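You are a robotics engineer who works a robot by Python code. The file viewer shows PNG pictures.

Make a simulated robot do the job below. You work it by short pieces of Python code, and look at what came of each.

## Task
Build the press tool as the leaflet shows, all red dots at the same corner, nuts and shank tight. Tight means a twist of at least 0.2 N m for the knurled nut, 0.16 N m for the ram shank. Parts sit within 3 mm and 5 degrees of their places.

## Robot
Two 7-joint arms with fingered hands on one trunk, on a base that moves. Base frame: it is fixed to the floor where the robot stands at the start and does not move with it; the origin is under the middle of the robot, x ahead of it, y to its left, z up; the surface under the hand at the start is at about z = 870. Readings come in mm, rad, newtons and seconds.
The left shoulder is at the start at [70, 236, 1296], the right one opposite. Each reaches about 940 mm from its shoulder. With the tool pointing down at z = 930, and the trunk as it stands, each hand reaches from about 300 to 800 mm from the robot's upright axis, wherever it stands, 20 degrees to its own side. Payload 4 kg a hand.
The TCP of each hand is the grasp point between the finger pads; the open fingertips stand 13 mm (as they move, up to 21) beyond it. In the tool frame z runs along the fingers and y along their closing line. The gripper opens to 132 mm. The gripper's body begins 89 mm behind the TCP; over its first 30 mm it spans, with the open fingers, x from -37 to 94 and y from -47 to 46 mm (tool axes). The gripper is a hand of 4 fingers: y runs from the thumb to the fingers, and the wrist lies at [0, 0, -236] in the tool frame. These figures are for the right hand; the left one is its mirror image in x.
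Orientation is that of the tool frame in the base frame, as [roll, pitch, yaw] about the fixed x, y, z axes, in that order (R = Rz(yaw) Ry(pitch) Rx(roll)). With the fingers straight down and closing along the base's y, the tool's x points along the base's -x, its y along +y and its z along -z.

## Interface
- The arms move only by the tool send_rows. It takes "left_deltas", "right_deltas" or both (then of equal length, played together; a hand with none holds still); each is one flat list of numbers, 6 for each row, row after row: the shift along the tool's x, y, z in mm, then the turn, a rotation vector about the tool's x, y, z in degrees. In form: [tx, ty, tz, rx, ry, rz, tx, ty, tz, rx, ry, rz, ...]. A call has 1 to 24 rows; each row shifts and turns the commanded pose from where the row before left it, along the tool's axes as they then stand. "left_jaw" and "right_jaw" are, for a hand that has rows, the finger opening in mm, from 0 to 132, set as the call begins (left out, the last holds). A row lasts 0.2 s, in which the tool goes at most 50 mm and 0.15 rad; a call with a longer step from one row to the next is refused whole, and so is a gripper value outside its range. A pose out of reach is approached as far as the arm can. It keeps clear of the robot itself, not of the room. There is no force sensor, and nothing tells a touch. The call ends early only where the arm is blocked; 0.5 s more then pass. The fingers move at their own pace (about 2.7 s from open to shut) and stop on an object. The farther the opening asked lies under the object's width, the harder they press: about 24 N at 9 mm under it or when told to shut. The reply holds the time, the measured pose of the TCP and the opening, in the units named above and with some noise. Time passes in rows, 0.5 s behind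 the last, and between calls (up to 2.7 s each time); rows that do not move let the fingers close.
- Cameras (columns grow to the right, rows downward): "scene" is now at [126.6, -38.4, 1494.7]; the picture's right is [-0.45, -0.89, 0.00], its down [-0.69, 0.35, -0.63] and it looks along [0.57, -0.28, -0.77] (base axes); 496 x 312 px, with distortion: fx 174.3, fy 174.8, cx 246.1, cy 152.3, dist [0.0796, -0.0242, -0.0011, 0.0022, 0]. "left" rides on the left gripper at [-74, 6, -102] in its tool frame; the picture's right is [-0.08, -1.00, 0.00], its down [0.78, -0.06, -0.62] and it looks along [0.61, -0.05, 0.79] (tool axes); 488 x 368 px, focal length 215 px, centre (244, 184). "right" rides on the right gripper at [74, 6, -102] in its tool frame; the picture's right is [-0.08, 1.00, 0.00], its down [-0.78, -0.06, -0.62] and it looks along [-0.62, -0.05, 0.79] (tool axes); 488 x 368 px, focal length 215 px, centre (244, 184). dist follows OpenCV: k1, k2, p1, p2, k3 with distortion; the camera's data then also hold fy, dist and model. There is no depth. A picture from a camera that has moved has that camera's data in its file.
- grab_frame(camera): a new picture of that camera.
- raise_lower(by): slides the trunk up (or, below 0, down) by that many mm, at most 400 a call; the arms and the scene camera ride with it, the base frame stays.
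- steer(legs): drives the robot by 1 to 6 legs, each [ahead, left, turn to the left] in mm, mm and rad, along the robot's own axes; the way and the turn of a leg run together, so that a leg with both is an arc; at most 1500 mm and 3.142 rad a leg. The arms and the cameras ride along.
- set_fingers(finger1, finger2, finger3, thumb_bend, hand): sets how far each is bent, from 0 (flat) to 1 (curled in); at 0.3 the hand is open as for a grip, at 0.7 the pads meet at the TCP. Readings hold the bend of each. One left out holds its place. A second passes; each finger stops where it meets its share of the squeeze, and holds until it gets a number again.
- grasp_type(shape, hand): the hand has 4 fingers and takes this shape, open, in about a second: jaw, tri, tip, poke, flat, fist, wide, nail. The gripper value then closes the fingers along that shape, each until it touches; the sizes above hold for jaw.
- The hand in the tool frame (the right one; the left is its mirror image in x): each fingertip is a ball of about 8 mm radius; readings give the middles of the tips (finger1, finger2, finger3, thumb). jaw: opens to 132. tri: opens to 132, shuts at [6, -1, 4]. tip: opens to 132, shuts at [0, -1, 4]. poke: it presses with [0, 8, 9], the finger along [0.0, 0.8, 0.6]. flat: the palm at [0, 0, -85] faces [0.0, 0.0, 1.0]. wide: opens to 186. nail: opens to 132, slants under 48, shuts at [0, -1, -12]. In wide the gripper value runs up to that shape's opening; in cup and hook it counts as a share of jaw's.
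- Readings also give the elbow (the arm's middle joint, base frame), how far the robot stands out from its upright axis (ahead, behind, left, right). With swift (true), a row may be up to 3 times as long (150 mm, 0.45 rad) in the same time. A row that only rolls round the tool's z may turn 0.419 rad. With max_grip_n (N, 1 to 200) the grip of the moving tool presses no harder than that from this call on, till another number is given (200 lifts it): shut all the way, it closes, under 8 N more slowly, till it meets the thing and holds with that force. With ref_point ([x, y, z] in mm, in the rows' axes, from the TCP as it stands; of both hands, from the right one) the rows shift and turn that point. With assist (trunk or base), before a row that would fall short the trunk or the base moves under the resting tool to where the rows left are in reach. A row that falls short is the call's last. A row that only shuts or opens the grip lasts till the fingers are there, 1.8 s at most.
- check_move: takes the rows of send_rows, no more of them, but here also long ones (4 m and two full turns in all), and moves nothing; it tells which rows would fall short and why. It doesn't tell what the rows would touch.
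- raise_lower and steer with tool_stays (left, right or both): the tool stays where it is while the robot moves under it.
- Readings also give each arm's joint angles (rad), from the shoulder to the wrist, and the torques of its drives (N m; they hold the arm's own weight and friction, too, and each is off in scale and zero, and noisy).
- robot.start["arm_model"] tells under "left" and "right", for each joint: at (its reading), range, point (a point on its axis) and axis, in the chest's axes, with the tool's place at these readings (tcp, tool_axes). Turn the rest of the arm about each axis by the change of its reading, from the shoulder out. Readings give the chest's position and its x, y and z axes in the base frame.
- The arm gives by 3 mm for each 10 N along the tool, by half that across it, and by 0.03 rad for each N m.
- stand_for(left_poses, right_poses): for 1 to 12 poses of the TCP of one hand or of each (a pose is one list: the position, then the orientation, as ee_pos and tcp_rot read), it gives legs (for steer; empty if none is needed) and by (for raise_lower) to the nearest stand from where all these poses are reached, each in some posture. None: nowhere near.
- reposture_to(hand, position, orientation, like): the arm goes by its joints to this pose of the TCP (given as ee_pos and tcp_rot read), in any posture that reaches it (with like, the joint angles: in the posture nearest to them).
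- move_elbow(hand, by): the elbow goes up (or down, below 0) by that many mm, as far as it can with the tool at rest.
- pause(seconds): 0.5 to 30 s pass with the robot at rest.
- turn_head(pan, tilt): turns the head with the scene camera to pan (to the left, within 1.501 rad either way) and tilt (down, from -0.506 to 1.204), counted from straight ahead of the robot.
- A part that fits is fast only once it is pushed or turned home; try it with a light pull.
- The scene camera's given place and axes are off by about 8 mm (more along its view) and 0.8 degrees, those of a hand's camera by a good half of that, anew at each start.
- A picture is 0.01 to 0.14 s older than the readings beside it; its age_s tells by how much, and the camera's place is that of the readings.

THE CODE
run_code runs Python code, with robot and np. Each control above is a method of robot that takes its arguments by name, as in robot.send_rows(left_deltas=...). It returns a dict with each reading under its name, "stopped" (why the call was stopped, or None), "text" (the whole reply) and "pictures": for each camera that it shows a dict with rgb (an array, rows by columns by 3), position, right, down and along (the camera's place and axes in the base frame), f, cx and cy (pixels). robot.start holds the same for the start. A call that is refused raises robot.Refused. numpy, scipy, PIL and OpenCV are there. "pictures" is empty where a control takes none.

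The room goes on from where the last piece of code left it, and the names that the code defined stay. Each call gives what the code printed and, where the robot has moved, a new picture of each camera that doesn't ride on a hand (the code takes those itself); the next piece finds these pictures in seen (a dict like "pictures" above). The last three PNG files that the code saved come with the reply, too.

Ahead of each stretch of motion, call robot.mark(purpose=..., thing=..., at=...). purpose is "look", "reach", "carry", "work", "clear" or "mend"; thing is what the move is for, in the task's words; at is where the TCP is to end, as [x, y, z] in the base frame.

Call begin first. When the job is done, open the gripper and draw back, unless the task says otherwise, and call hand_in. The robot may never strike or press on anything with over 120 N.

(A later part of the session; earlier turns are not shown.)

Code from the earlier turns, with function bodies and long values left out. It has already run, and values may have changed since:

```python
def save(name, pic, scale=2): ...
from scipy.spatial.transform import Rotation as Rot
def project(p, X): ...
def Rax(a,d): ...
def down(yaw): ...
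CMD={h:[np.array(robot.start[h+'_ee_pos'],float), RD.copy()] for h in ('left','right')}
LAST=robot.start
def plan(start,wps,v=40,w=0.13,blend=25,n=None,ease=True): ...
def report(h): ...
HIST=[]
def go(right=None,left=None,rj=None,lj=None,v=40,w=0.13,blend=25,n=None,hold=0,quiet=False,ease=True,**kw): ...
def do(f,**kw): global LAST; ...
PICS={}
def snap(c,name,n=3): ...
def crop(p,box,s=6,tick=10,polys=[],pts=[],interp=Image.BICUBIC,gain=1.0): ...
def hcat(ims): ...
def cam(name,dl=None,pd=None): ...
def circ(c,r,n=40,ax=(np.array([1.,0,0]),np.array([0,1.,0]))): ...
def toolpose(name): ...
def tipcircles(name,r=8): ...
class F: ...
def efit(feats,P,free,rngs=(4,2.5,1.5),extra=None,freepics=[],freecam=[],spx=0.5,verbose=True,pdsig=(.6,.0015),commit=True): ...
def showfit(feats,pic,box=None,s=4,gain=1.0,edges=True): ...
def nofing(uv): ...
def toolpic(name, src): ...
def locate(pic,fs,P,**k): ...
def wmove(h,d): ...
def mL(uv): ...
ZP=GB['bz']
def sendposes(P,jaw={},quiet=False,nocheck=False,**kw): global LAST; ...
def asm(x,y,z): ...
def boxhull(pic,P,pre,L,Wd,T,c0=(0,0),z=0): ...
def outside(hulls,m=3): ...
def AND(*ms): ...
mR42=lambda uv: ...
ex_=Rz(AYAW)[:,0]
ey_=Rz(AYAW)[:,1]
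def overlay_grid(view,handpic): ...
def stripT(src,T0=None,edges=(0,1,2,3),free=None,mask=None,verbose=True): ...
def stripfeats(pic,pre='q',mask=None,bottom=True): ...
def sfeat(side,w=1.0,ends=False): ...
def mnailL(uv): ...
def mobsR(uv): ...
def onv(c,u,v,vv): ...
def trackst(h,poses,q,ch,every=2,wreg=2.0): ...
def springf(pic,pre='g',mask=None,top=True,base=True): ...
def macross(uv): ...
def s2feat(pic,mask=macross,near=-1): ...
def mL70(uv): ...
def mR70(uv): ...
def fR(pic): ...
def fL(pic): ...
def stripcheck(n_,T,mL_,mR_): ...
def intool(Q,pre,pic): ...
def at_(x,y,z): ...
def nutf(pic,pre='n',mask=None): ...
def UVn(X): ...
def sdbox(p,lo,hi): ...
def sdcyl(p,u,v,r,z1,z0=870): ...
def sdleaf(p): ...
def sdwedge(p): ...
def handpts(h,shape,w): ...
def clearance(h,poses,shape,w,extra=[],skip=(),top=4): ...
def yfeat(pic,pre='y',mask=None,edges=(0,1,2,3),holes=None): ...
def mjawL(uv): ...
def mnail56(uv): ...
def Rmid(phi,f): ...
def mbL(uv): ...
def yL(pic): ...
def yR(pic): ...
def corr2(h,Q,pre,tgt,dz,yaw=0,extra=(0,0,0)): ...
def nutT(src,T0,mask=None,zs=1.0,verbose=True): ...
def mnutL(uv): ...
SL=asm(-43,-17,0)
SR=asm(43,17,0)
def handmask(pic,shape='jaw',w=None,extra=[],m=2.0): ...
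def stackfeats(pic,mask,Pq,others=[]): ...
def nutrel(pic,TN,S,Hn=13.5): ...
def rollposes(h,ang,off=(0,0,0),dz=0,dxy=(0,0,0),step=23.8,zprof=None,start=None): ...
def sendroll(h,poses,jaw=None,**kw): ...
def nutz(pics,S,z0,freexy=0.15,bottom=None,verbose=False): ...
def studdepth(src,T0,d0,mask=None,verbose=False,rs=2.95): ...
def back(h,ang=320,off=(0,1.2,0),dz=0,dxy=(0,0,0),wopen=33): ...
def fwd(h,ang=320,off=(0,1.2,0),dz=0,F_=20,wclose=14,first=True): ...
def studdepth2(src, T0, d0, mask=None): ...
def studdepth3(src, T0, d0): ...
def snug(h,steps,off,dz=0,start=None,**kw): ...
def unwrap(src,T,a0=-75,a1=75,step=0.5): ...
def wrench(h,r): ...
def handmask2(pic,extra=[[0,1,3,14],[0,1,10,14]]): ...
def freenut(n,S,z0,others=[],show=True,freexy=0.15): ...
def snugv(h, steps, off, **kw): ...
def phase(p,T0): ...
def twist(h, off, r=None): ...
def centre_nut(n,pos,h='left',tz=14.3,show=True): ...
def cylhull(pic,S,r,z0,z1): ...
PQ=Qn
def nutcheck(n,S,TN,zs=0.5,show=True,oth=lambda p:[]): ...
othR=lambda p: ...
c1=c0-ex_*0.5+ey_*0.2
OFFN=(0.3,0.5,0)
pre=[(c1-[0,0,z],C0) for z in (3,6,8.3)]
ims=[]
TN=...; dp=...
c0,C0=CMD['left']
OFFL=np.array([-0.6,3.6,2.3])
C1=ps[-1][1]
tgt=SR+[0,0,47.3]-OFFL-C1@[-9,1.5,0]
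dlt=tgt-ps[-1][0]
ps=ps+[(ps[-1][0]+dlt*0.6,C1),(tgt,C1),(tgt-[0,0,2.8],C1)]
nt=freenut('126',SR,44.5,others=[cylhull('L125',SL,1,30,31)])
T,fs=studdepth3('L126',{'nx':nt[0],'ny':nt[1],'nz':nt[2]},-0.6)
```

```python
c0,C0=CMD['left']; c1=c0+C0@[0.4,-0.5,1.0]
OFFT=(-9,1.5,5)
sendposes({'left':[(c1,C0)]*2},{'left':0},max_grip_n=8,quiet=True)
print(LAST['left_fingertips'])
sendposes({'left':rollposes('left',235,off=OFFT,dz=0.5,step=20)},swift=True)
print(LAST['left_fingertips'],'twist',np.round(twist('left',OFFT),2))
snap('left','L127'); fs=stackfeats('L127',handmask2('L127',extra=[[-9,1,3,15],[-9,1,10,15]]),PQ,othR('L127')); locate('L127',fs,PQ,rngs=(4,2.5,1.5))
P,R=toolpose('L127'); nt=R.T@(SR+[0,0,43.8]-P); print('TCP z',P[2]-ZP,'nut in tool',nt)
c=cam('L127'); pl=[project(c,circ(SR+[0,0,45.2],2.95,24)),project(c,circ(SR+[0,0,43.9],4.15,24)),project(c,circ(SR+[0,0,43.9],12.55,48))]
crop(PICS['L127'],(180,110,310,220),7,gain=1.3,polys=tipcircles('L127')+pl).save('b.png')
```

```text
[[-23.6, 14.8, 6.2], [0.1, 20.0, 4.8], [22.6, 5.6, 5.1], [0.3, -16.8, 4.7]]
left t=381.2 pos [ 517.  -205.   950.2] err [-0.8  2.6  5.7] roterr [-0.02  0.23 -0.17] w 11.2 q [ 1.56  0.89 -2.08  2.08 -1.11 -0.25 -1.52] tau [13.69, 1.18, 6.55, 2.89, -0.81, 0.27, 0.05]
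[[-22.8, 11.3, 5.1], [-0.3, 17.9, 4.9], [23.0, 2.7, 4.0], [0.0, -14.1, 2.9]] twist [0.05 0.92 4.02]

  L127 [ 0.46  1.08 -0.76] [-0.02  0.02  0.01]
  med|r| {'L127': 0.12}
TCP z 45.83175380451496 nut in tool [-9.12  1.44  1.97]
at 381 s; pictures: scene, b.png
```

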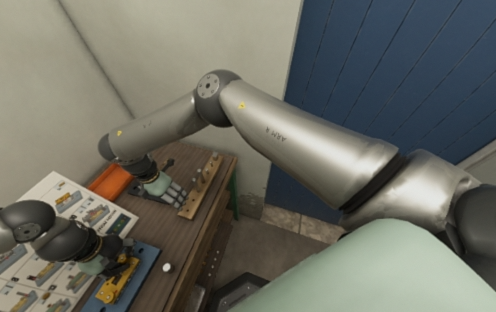

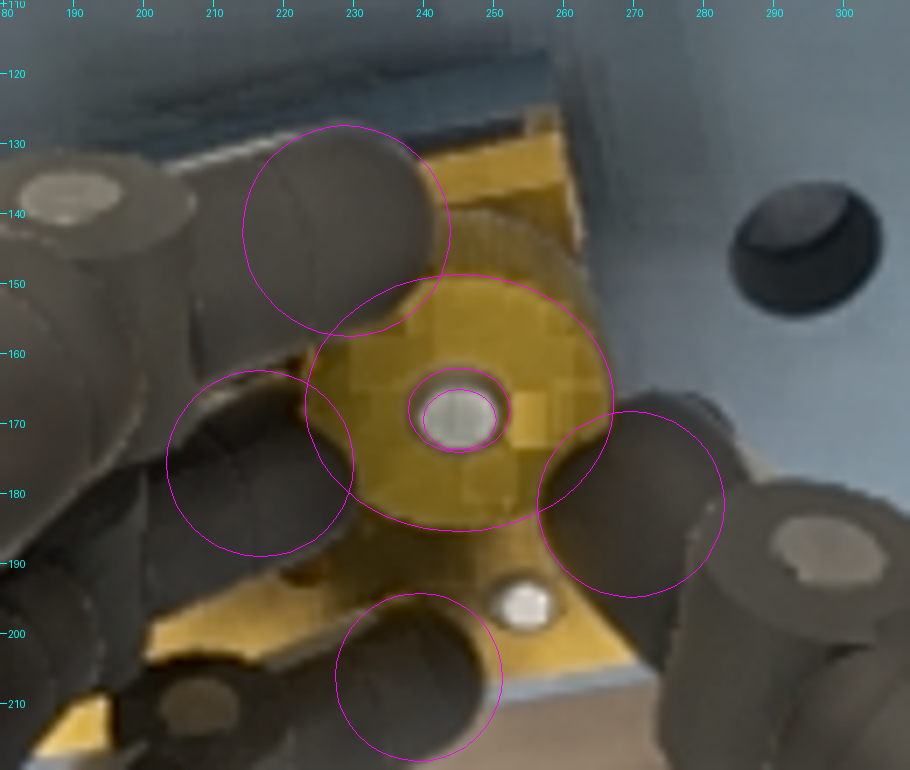

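```python
sendposes({'left':[wmove('left',(0,0,0.8))]*3},{'left':0},max_grip_n=200,quiet=True); print(LAST['left_fingertips'],np.round(twist('left',OFFT),2))
def snugloop(h,off,goal=0.38,nmax=8,steps=(2,2,1)):
    for k in range(nmax):
        r=snugv(h,steps,off,quiet=True); tw=twist(h,off); print(k,'twist,Fx,Fy',np.round(tw,2),r[h+'_fingertips'])
        if tw[0]>goal or np.hypot(tw[1],tw[2])>14: break
    return tw
snugloop('left',OFFT,nmax=6)
snap('left','L128'); crop(PICS['L128'],(180,110,310,220),7,gain=1.3,polys=tipcircles('L128')).save('b.png')
```

```text
[[-22.8, 11.3, 5.1], [-0.3, 17.9, 4.9], [23.4, -4.8, 0.5], [-0.4, -13.1, 2.9]] [0.13 0.65 7.3 ]
0 twist,Fx,Fy [0.11 1.03 5.74] [[-22.8, 11.3, 5.1], [-0.3, 17.9, 4.9], [23.4, -4.8, 0.5], [-0.4, -13.1, 2.9]]
1 twist,Fx,Fy [0.18 0.93 5.75] [[-22.8, 11.3, 5.1], [-0.3, 17.9, 4.9], [23.4, -4.8, 0.5], [-0.4, -13.1, 2.9]]
2 twist,Fx,Fy [0.2  0.25 6.76] [[-22.7, 11.6, 6.1], [-0.3, 17.9, 4.9], [23.4, -4.8, 0.5], [-0.4, -13.1, 2.9]]
3 twist,Fx,Fy [0.2  1.62 7.28] [[-22.8, 13.2, 5.8], [-0.3, 17.9, 4.9], [23.4, -4.8, 0.5], [-0.4, -13.1, 2.9]]
4 twist,Fx,Fy [0.29 0.28 4.82] [[-22.8, 13.2, 5.8], [-0.3, 17.9, 4.9], [23.4, -4.8, 0.5], [-0.4, -13.1, 2.9]]
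5 twist,Fx,Fy [ 0.11 -1.51  3.33] [[-22.8, 13.2, 5.8], [-0.1, 15.4, 4.9], [23.4, -4.8, 0.5], [0.4, -11.4, 1.9]]
at 387 s; pictures: scene, b.png
```

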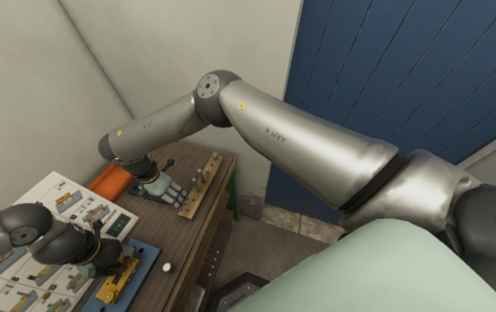

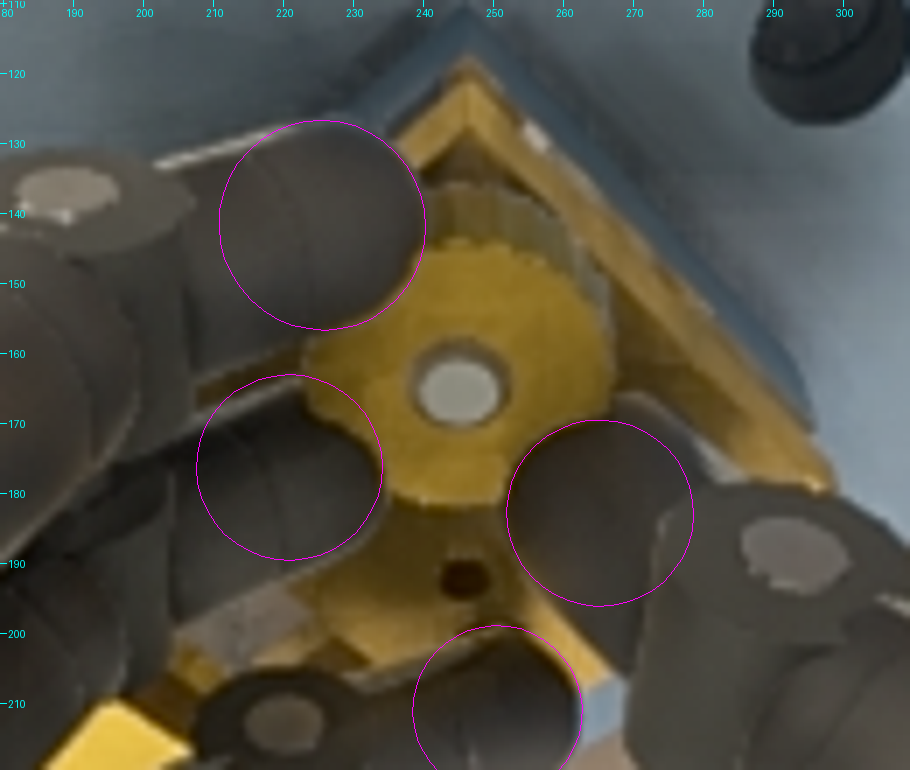

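```python
c0,C0=CMD['left']
sendposes({'left':[(c0+[0,0,1.5],C0)]},{'left':31},quiet=True)
nt=freenut('129',SR,43.9,others=othR('L128')); phase('L129',{'nx':nt[0],'ny':nt[1],'nz':nt[2]})
P,R=toolpose('L129'); c0,C0=CMD['left']; print('pos err',P-c0)
```

```text
TCP [-6.27 -6.69 48.02] nut top [ 0.06 -0.12 43.33] in tool [-9.12  0.5   4.68] 9.1 [[-23.0, 15.2, 5.4], [0.0, 16.0, 5.3], [22.5, -3.9, 0.1], [0.0, -15.4, 3.7]]
L129 x -9.1 y 0.4 dp -1.40 phase -6.0 amp 809
pos err [-0.07  3.49  5.02]
at 389 s; pictures: scene, a.png
```

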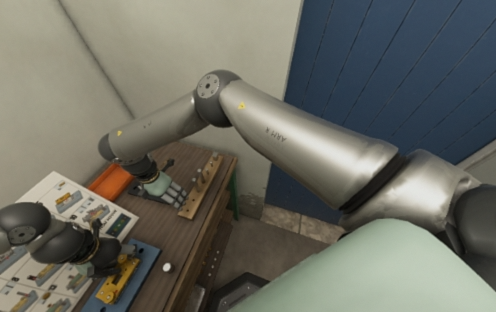

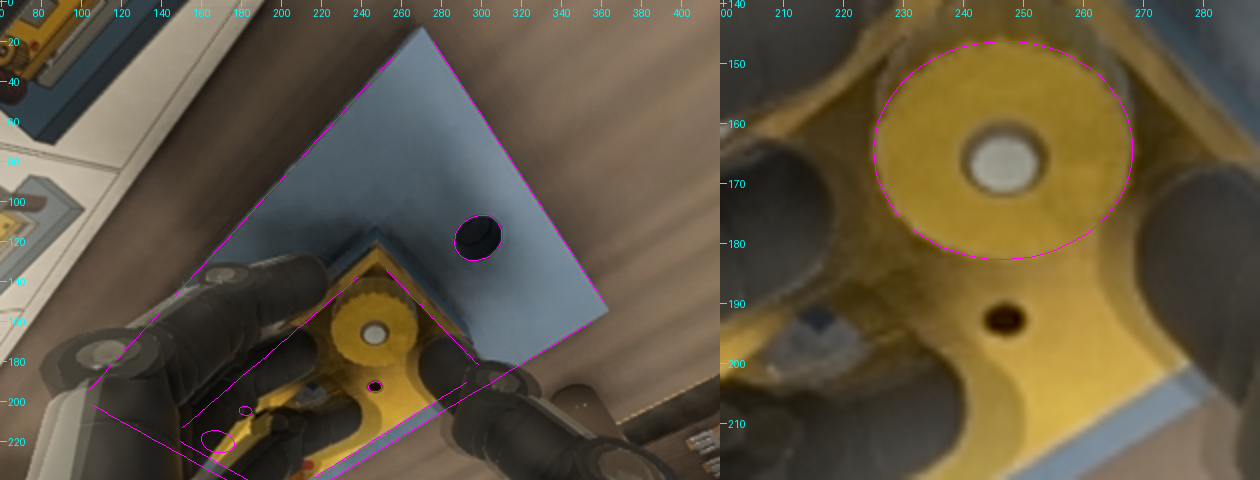

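```python
import inspect
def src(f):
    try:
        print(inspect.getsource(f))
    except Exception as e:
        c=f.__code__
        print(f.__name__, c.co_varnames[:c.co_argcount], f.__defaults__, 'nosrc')
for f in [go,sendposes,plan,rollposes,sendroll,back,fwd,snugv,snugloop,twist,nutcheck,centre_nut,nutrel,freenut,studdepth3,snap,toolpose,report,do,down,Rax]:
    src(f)
print(CMD)
print({k:v for k,v in LAST.items() if k not in('pictures','text')})
```

```text
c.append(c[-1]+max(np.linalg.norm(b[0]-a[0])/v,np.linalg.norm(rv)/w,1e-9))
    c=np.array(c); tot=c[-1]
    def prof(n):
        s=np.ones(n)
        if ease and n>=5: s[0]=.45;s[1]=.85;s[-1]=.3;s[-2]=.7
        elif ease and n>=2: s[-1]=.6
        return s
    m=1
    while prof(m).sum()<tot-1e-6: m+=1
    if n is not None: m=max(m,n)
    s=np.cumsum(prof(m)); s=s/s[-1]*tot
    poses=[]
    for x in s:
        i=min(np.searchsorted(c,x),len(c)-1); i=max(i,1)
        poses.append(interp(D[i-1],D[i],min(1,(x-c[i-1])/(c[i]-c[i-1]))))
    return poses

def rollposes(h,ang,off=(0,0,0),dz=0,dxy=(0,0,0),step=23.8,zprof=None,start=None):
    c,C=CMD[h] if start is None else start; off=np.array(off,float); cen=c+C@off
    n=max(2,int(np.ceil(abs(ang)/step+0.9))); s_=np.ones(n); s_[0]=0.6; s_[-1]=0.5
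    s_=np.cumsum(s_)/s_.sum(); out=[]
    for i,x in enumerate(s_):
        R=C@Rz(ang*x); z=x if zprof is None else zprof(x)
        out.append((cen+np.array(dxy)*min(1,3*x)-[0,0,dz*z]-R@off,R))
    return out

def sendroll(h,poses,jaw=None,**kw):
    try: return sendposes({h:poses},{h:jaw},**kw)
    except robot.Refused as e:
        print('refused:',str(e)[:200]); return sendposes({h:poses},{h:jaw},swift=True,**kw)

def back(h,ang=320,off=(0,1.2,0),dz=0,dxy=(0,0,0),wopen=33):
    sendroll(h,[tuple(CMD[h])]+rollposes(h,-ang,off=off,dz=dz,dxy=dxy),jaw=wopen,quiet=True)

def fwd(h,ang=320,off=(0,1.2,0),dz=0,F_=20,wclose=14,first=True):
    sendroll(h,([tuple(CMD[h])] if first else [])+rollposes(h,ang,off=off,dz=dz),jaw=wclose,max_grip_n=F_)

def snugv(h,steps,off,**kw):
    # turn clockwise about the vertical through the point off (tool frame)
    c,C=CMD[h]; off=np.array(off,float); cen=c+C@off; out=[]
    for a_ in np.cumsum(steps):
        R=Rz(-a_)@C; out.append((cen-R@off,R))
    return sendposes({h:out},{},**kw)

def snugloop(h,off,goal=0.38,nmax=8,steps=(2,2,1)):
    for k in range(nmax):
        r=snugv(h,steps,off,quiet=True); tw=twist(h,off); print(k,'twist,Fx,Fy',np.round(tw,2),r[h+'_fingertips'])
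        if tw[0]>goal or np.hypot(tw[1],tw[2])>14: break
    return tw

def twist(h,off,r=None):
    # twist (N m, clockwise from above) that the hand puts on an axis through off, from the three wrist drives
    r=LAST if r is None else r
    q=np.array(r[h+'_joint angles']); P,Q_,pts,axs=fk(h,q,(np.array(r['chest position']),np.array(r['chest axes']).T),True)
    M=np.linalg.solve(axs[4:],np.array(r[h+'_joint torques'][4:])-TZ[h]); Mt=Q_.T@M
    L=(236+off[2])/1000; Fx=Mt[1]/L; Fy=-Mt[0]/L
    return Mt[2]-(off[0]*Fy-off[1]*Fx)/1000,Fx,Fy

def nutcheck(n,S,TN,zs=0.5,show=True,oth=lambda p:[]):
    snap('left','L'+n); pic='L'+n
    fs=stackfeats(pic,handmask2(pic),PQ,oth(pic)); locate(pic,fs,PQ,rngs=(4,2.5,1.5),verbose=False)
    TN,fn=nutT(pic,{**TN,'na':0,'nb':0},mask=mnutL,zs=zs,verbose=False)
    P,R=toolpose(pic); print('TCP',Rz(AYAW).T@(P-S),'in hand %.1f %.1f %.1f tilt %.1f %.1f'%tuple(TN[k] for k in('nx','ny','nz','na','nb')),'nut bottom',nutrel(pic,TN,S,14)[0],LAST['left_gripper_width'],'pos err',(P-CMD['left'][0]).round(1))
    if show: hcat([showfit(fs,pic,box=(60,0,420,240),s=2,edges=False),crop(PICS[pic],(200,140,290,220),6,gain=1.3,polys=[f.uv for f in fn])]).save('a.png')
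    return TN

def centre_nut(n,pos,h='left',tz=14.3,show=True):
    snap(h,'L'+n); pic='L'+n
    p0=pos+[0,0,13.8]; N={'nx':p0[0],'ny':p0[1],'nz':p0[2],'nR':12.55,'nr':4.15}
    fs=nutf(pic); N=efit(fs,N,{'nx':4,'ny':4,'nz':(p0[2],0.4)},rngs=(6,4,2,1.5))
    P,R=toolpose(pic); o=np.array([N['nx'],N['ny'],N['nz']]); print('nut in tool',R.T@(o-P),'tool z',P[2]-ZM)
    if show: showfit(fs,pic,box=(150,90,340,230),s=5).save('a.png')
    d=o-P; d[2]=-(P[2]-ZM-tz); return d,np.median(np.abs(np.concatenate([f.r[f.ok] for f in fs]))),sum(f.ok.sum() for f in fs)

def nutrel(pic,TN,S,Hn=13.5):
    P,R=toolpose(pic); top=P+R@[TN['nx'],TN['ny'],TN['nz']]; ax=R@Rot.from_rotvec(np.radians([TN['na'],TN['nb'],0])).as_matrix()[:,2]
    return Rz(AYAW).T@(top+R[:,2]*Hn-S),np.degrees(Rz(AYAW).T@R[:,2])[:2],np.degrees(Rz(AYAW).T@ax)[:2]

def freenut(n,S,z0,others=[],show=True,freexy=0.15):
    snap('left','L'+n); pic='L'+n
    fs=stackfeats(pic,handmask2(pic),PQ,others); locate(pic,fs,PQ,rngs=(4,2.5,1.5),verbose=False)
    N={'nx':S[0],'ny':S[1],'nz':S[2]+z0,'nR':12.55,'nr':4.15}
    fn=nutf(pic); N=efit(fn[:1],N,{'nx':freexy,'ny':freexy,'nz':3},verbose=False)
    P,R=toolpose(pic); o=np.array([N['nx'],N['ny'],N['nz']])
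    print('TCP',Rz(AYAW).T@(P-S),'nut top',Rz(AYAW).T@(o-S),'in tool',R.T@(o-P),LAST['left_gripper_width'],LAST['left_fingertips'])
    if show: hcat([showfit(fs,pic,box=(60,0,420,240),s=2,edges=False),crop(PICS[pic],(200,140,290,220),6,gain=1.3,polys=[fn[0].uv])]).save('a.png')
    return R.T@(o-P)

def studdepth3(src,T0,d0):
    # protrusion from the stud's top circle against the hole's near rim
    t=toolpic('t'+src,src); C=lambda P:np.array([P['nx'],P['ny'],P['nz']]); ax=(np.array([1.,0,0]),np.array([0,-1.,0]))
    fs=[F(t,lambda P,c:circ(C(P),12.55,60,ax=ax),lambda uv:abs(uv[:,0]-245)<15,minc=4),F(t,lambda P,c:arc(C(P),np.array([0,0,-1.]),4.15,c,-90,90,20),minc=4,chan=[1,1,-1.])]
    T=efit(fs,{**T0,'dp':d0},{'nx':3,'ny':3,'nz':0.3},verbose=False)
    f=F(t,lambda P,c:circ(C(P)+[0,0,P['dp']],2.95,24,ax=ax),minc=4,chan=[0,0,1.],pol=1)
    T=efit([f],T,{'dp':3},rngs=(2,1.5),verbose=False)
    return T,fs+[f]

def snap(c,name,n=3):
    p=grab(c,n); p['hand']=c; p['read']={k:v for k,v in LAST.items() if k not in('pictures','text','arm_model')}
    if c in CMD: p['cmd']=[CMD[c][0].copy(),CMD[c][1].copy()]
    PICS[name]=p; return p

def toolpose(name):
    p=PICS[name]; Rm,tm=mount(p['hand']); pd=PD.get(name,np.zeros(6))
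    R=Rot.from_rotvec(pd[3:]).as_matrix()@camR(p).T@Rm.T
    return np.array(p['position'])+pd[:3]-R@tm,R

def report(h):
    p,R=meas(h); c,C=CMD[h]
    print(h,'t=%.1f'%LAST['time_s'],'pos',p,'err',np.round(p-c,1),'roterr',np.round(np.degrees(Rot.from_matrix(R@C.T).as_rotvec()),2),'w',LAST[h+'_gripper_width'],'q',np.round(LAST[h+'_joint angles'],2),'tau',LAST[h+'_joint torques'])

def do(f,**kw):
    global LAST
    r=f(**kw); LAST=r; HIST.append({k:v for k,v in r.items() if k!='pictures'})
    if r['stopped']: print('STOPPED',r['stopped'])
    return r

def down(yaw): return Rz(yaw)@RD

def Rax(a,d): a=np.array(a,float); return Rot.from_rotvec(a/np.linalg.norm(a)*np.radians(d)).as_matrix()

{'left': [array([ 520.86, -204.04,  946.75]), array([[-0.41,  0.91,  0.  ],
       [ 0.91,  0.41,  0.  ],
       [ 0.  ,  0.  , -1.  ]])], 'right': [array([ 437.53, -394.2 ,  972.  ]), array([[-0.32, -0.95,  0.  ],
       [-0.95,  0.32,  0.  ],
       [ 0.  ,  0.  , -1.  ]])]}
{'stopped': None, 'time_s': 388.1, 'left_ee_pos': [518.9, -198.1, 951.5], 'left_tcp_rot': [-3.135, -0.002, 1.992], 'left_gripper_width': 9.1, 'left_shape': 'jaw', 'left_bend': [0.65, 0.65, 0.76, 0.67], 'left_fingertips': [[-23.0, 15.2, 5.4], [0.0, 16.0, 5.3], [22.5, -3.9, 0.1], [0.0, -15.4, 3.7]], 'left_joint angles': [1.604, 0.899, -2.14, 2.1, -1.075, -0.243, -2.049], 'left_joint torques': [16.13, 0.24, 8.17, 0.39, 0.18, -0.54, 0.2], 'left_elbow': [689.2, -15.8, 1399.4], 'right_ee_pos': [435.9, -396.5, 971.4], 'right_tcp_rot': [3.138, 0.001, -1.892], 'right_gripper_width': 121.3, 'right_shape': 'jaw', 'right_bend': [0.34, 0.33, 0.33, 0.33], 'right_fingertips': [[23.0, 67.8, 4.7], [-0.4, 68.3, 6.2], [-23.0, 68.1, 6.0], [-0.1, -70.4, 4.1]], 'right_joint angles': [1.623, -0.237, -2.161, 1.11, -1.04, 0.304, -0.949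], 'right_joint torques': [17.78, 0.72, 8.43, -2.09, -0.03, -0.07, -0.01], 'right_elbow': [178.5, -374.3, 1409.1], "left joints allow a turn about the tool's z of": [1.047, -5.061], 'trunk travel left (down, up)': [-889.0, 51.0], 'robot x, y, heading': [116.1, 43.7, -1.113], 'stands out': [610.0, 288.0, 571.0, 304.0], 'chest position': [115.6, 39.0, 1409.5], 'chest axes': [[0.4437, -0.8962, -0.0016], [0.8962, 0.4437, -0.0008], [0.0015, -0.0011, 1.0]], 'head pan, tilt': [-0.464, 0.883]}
at 389 s; pictures: none, as the robot has not moved
```

```python
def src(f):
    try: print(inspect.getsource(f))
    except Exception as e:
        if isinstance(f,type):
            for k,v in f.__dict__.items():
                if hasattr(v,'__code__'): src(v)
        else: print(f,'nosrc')
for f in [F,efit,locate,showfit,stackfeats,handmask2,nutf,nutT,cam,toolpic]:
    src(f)
```

```text
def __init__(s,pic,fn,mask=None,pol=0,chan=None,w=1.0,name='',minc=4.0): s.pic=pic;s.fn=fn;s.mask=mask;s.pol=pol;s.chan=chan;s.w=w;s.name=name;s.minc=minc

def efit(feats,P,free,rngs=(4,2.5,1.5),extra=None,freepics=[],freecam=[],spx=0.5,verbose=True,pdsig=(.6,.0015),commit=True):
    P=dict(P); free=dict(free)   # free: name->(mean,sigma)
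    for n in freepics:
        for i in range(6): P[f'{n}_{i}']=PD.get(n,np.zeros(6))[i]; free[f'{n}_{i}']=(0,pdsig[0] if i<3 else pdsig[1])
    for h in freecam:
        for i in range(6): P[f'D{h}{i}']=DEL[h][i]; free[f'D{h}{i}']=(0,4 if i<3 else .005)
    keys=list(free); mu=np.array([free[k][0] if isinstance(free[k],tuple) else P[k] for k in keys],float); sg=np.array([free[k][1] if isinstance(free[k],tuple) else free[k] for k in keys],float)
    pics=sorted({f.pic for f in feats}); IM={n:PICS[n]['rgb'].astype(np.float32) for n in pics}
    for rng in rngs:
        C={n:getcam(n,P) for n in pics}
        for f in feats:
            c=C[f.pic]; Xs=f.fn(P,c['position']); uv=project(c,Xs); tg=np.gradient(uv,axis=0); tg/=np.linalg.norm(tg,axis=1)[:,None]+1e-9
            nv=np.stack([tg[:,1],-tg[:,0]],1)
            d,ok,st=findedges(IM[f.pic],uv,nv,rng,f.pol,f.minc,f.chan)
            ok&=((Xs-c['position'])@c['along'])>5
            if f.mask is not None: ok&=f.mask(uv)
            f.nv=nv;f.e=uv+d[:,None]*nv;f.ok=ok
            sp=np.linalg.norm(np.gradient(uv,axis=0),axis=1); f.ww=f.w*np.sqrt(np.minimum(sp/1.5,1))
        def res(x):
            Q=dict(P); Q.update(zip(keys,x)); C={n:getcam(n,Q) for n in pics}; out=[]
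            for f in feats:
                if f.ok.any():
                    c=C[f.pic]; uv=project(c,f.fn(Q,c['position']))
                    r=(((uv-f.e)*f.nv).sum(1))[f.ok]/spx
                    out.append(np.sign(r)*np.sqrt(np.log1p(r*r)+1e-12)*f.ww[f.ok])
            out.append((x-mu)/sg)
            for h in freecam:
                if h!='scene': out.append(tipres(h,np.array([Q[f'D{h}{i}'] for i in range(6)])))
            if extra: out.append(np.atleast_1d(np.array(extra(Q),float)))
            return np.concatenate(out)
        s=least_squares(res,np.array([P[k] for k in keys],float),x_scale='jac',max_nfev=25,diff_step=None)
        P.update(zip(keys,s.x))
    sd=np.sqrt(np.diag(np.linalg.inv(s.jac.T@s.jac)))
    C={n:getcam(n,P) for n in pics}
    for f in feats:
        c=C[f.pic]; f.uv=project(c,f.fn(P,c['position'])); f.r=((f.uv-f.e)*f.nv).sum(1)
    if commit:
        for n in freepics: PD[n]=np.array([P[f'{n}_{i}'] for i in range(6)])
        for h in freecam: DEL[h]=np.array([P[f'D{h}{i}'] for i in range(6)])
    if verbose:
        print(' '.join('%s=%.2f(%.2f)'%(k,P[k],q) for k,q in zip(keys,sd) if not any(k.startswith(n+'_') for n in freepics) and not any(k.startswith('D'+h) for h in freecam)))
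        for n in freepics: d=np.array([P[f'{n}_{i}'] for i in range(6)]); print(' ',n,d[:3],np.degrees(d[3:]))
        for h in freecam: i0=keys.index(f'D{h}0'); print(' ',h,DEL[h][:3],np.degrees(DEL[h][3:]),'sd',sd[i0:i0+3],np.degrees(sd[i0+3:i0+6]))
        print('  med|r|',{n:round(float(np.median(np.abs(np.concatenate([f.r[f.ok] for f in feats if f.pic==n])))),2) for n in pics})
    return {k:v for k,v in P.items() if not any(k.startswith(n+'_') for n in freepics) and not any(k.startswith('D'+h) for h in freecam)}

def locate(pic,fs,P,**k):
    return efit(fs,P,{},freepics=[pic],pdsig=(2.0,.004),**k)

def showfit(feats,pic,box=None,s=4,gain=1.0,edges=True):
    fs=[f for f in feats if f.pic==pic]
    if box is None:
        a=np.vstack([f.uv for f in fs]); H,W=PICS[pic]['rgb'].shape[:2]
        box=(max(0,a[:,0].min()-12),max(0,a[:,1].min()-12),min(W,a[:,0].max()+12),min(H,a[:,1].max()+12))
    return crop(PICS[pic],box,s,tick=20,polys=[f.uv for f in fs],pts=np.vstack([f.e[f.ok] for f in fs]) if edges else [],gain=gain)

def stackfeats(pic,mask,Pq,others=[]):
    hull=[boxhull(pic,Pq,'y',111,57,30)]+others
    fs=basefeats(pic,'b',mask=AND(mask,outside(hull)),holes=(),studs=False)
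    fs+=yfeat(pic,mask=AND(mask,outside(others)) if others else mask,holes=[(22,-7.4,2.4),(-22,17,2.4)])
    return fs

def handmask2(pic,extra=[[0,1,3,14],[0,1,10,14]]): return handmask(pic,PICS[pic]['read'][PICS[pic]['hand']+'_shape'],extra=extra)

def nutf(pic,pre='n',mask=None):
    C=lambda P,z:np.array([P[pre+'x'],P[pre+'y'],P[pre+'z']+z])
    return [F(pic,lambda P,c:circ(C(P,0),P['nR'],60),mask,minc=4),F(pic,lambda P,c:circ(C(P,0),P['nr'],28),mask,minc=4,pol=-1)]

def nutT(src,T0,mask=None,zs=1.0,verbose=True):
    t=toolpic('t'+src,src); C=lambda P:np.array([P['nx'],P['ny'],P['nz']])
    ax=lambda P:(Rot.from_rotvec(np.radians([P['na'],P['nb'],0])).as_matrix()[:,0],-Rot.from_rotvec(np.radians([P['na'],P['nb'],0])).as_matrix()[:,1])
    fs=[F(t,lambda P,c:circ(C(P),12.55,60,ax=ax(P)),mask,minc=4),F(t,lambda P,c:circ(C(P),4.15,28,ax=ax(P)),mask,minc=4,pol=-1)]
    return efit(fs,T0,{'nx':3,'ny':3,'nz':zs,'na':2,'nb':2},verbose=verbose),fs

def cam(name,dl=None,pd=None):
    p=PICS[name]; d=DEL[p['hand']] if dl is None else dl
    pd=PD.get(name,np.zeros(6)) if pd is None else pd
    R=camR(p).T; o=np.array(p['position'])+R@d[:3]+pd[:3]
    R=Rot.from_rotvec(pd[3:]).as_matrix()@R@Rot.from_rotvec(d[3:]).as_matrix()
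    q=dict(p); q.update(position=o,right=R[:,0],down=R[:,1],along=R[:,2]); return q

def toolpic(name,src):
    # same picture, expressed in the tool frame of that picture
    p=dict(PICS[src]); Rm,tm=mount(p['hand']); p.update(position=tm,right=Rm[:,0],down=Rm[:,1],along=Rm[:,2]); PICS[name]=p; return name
at 389 s; pictures: none, as the robot has not moved
```

```python
snap('left','L130'); snap('right','R130'); snap('scene','S130')
save('a.png',PICS['L130']); save('b.png',PICS['R130']); save('c.png',PICS['S130'])
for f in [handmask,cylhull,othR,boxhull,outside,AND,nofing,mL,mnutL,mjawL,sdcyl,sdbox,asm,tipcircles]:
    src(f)
```

```text
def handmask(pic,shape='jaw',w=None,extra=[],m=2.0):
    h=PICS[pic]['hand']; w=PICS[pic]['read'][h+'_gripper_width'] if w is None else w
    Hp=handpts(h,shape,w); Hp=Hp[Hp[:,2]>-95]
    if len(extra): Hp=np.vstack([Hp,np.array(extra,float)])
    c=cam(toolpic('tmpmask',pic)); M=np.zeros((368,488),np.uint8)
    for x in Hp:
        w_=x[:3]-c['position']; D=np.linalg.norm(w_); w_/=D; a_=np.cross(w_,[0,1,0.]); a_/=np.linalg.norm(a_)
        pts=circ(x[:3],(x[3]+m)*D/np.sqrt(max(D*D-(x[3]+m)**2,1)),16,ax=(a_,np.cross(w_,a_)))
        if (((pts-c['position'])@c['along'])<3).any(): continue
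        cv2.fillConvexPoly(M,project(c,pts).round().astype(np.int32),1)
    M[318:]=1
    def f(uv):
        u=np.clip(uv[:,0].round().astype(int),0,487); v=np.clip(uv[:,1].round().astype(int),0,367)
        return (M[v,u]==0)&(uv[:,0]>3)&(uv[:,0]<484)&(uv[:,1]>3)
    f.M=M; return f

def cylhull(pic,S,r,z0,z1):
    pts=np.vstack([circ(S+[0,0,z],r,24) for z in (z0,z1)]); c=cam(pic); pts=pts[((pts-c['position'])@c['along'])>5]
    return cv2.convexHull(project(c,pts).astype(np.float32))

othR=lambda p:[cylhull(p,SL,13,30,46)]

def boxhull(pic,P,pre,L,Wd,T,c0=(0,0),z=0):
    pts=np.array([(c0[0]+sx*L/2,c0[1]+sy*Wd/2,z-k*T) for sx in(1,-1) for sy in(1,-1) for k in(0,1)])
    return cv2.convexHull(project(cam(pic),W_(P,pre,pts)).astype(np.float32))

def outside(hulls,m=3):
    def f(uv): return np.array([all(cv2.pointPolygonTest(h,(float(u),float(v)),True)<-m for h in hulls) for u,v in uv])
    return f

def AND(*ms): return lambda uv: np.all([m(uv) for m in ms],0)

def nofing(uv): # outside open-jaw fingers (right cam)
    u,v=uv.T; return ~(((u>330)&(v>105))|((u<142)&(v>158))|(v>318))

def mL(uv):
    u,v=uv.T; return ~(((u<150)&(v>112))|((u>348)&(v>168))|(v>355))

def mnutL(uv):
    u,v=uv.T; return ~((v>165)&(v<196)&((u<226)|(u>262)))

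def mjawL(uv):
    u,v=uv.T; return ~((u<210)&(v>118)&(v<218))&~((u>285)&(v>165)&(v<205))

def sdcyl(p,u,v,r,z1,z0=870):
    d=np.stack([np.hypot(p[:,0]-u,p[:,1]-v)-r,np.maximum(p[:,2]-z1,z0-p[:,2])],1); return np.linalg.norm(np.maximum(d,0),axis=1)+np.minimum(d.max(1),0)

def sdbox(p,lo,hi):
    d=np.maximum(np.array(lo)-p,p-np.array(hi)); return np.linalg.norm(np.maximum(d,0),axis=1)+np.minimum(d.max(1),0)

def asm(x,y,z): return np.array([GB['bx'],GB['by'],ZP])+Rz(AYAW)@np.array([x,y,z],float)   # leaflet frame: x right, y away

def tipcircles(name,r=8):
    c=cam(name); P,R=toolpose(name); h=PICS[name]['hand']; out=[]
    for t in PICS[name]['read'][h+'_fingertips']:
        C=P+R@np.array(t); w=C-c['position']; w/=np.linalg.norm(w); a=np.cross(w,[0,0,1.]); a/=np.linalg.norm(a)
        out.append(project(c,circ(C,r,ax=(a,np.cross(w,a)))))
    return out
at 389 s; pictures: a.png, b.png, c.png
```

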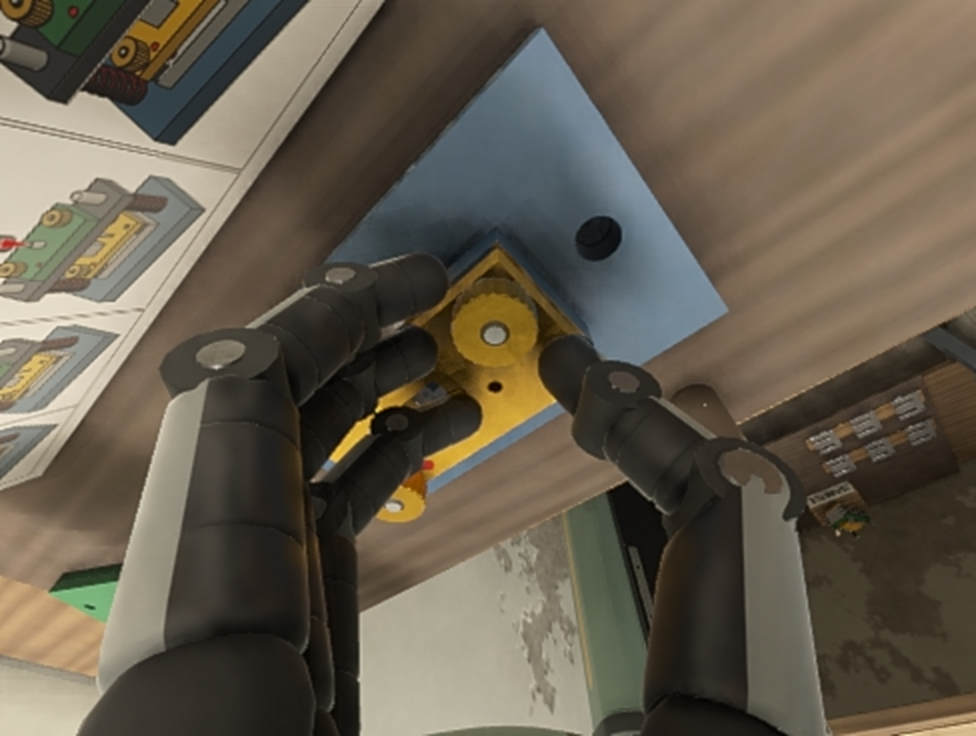

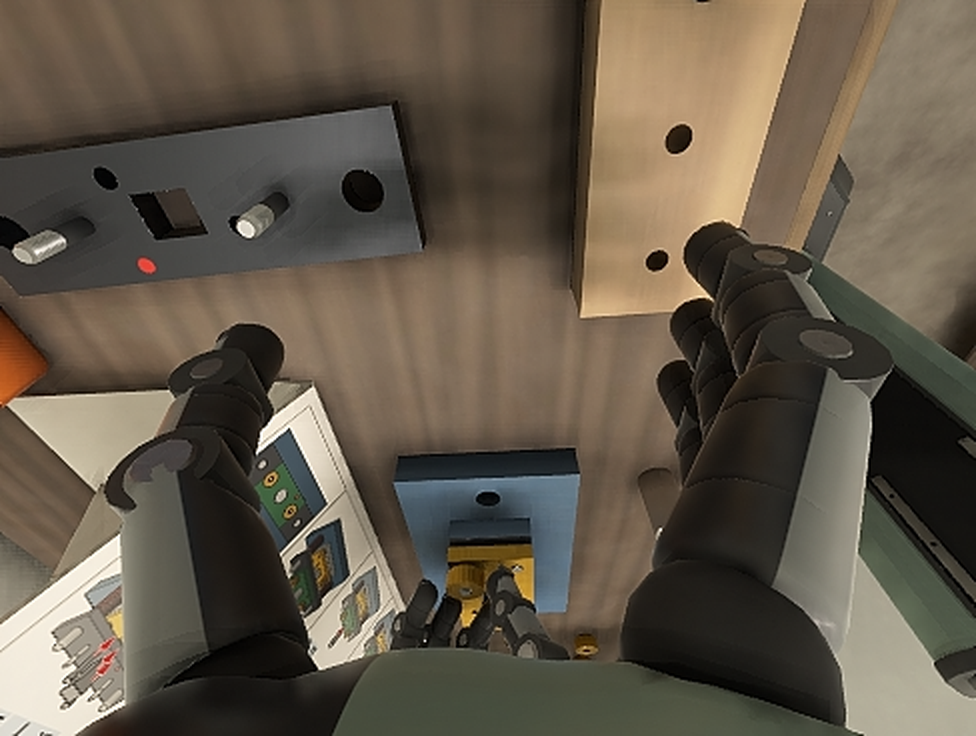

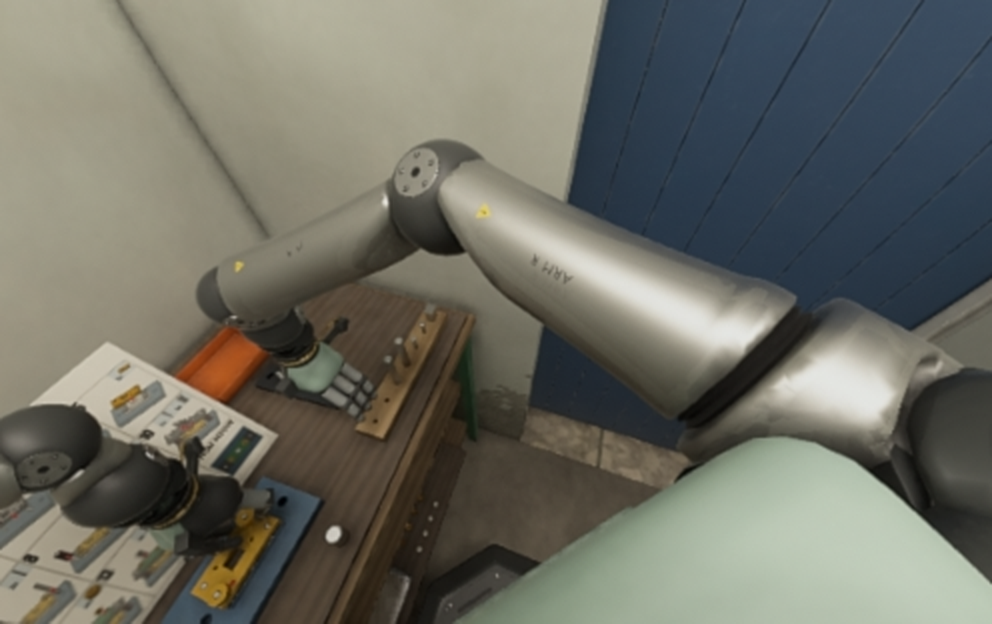

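```python
o=freenut('130',SR,43.8,othR('L130'))
P,R=toolpose('L130'); print(P-CMD['left'][0], np.degrees(Rot.from_matrix(R@CMD['left'][1].T).as_rotvec()))
print(twist('left',(-9,1.4,5)))
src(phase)
for h in HIST[-8:]: print(h['time_s'],h['left_ee_pos'],h['left_fingertips'],h['left_joint torques'][4:])
```

```text
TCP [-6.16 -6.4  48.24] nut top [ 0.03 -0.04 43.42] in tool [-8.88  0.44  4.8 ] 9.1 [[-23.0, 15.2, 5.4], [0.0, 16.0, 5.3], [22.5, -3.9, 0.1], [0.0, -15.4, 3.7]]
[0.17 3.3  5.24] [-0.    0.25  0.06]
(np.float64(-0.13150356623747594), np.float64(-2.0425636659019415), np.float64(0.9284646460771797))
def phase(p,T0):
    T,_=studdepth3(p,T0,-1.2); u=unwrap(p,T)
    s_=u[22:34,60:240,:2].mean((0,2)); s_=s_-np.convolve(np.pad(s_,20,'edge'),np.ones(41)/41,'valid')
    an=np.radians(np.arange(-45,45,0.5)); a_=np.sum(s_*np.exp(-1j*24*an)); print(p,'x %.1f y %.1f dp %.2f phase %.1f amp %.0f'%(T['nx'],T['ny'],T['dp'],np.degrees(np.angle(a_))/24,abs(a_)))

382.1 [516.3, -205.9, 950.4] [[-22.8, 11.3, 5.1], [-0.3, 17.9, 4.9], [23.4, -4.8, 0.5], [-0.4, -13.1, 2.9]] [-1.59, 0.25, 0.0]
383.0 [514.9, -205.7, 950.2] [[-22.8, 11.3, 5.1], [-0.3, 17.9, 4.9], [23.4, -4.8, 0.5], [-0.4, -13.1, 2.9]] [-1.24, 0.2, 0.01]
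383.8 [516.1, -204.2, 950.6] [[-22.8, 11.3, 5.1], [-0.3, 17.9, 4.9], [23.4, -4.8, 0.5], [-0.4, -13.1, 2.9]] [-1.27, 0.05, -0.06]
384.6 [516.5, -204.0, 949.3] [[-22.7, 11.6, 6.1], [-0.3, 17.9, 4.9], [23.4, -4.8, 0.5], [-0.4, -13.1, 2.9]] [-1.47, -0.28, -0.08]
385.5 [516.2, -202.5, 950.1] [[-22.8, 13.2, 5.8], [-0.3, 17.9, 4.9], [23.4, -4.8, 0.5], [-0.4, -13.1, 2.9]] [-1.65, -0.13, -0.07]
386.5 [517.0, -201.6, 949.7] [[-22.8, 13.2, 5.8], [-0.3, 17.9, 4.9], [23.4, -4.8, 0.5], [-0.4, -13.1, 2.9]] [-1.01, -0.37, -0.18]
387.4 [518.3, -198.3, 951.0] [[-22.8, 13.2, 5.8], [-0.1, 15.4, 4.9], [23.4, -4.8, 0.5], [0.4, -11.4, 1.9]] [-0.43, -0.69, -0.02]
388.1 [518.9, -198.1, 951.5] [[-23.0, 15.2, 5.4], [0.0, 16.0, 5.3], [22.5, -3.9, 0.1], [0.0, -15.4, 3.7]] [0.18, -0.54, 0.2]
at 389 s; pictures: a.png
```

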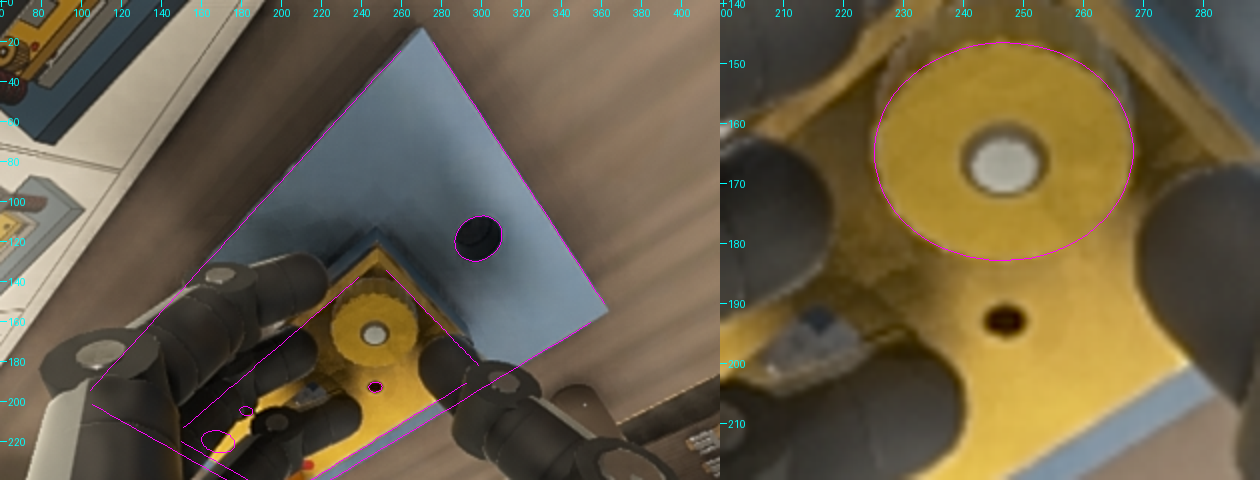

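```python
c,C=CMD['left']
P,R=toolpose('L130')
C2=C@Rax([1,0,0],-2)
# wanted: nut axis at tool (-9,1.5) at the pads' depth (z=5), TCP 44.3 above the base
R2=R@Rax([1,0,0],-2)
tgt=SR+[0,0,44.3-5]-R2@np.array([-9,1.5,5])
d=tgt-P; print(d)
robot.mark(purpose='reach',thing='right knurled nut on the stripper',at=[float(x) for x in tgt])
sendposes({'left':[(c+d*0.6,C@Rax([1,0,0],-1.2)),(c+d,C2)]},{})
o=freenut('131',SR,43.4,othR('L130'))
```

```text
[-1.13 -0.38 -3.97]
left t=389.2 pos [ 519.1 -201.5  948.7] err [-0.6  2.9  5.9] roterr [-0.25  0.28  0.03] w 30.9 q [ 1.6   0.86 -2.14  2.09 -1.1  -0.26 -2.01] tau [13.58, 0.92, 6.53, 1.77, 0.05, -0.18, 0.02]
TCP [-5.9  -7.81 44.52] nut top [ 0.09 -0.11 43.38] in tool [-9.63  1.5   1.18] 30.9 [[-23.1, 23.9, 4.6], [-0.9, 24.3, 5.3], [23.3, 22.9, 5.3], [0.0, -24.8, 4.5]]
at 389 s; pictures: scene, a.png
```

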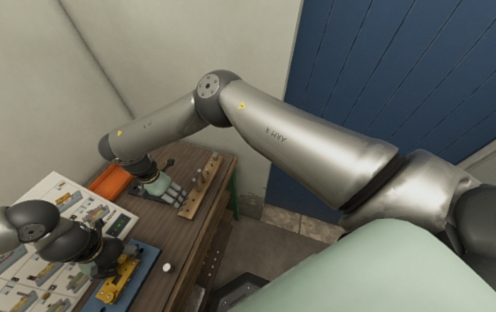

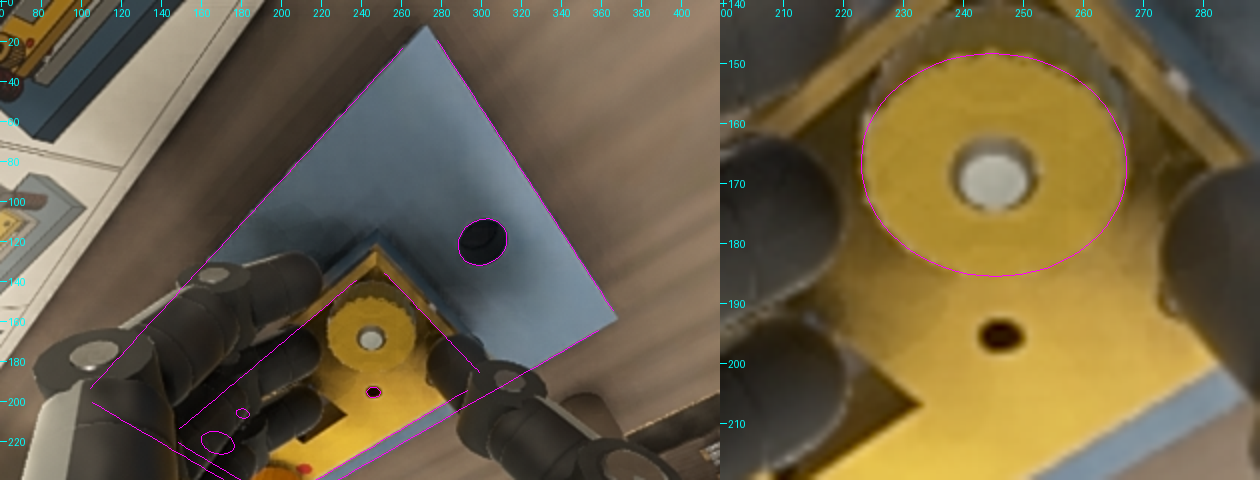

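```python
robot.mark(purpose='work',thing='tighten the right knurled nut',at=[float(x) for x in CMD['left'][0]])
T0_=twist('left',(-9.5,1.5,5)); print('before',T0_)
sendposes({'left':[tuple(CMD['left'])]},{'left':0},max_grip_n=200)
print(LAST['left_fingertips'],twist('left',(-9.5,1.5,5)))
o=freenut('132',SR,43.4,othR('L130'))
TNr={'nx':o[0],'ny':o[1],'nz':o[2],'na':0,'nb':0}
phase('L132',TNr)
```

```text
before (np.float64(0.04732214335771274), np.float64(-0.5700288267854414), np.float64(0.5449617597810357))
left t=390.7 pos [ 519.9 -200.8  948.7] err [0.2 3.6 5.9] roterr [-0.22 -0.08  0.03] w 5.2 q [ 1.6   0.86 -2.14  2.09 -1.1  -0.26 -2.  ] tau [14.58, -0.49, 7.16, 1.22, 0.73, -0.19, -0.03]
[[-24.1, 10.2, 5.1], [0.6, 11.4, 5.8], [23.8, 5.6, 4.7], [-0.2, -13.9, 2.9]] (np.float64(0.06975017504816435), np.float64(-1.8472467116153115), np.float64(-2.1556908173000107))
TCP [-6.77 -7.82 44.79] nut top [ 0.03  0.   43.46] in tool [-10.31   1.     1.39] 5.2 [[-24.1, 10.2, 5.1], [0.6, 11.4, 5.8], [23.8, 5.6, 4.7], [-0.2, -13.9, 2.9]]
L132 x -10.2 y 0.9 dp -1.34 phase 5.5 amp 807
at 391 s; pictures: scene, a.png
```

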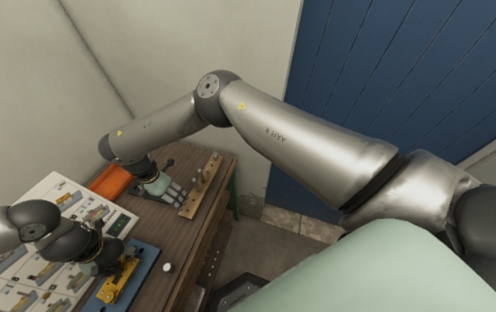

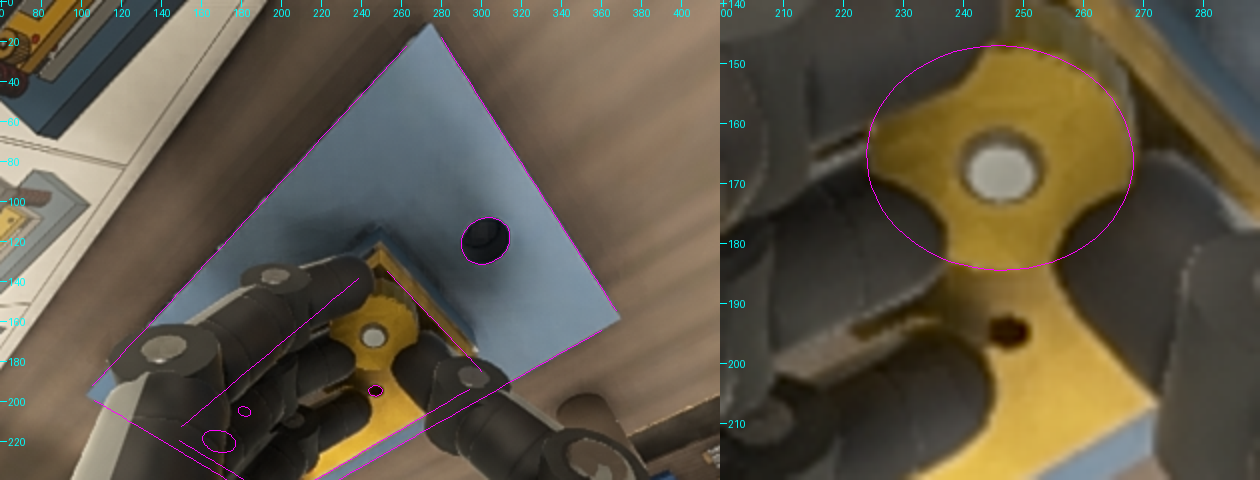

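```python
tw=snugloop('left',(-10.2,1.0,5),goal=0.36,nmax=5,steps=(2.5,2.5,1))
o=freenut('133',SR,43.4,othR('L130'))
TNr={'nx':o[0],'ny':o[1],'nz':o[2],'na':0,'nb':0}
phase('L133',TNr); report('left')
```

```text
0 twist,Fx,Fy [ 0.14 -1.66  2.67] [[-23.1, 8.7, 4.6], [-0.4, 9.4, 5.0], [22.0, -4.2, 0.0], [-0.2, -9.6, 1.9]]
1 twist,Fx,Fy [ 0.13 -3.41  1.88] [[-23.0, 9.5, 5.5], [-0.4, 9.4, 5.0], [22.0, -4.2, 0.0], [-0.2, -9.6, 1.9]]
2 twist,Fx,Fy [ -0.09 -13.25   3.97] [[-23.6, 12.9, 6.3], [0.1, 1.3, 2.3], [22.0, -4.2, 0.0], [-0.6, -3.8, 0.0]]
3 twist,Fx,Fy [  0.12 -14.55   3.92] [[-23.3, 14.9, 7.7], [0.2, 4.6, 3.0], [22.0, -4.2, 0.0], [-0.3, -1.6, -1.2]]
TCP [-12.61  -9.5   46.71] nut top [ 0.05 -0.09 43.15] in tool [-15.06   4.74   3.52] 1.5 [[-23.3, 14.9, 7.7], [0.2, 4.6, 3.0], [22.0, -4.2, 0.0], [-0.3, -1.6, -1.2]]
L133 x -14.8 y 4.6 dp -1.49 phase -5.6 amp 712
left t=394.6 pos [ 519.3 -195.   951. ] err [-4.5  8.   8.2] roterr [ 0.57  0.37 -0.2 ] w 1.5 q [ 1.62  0.87 -2.17  2.1  -1.09 -0.26 -2.43] tau [18.48, -0.14, 9.34, -4.32, 2.06, -3.01, -0.03]
at 395 s; pictures: scene, a.png
```

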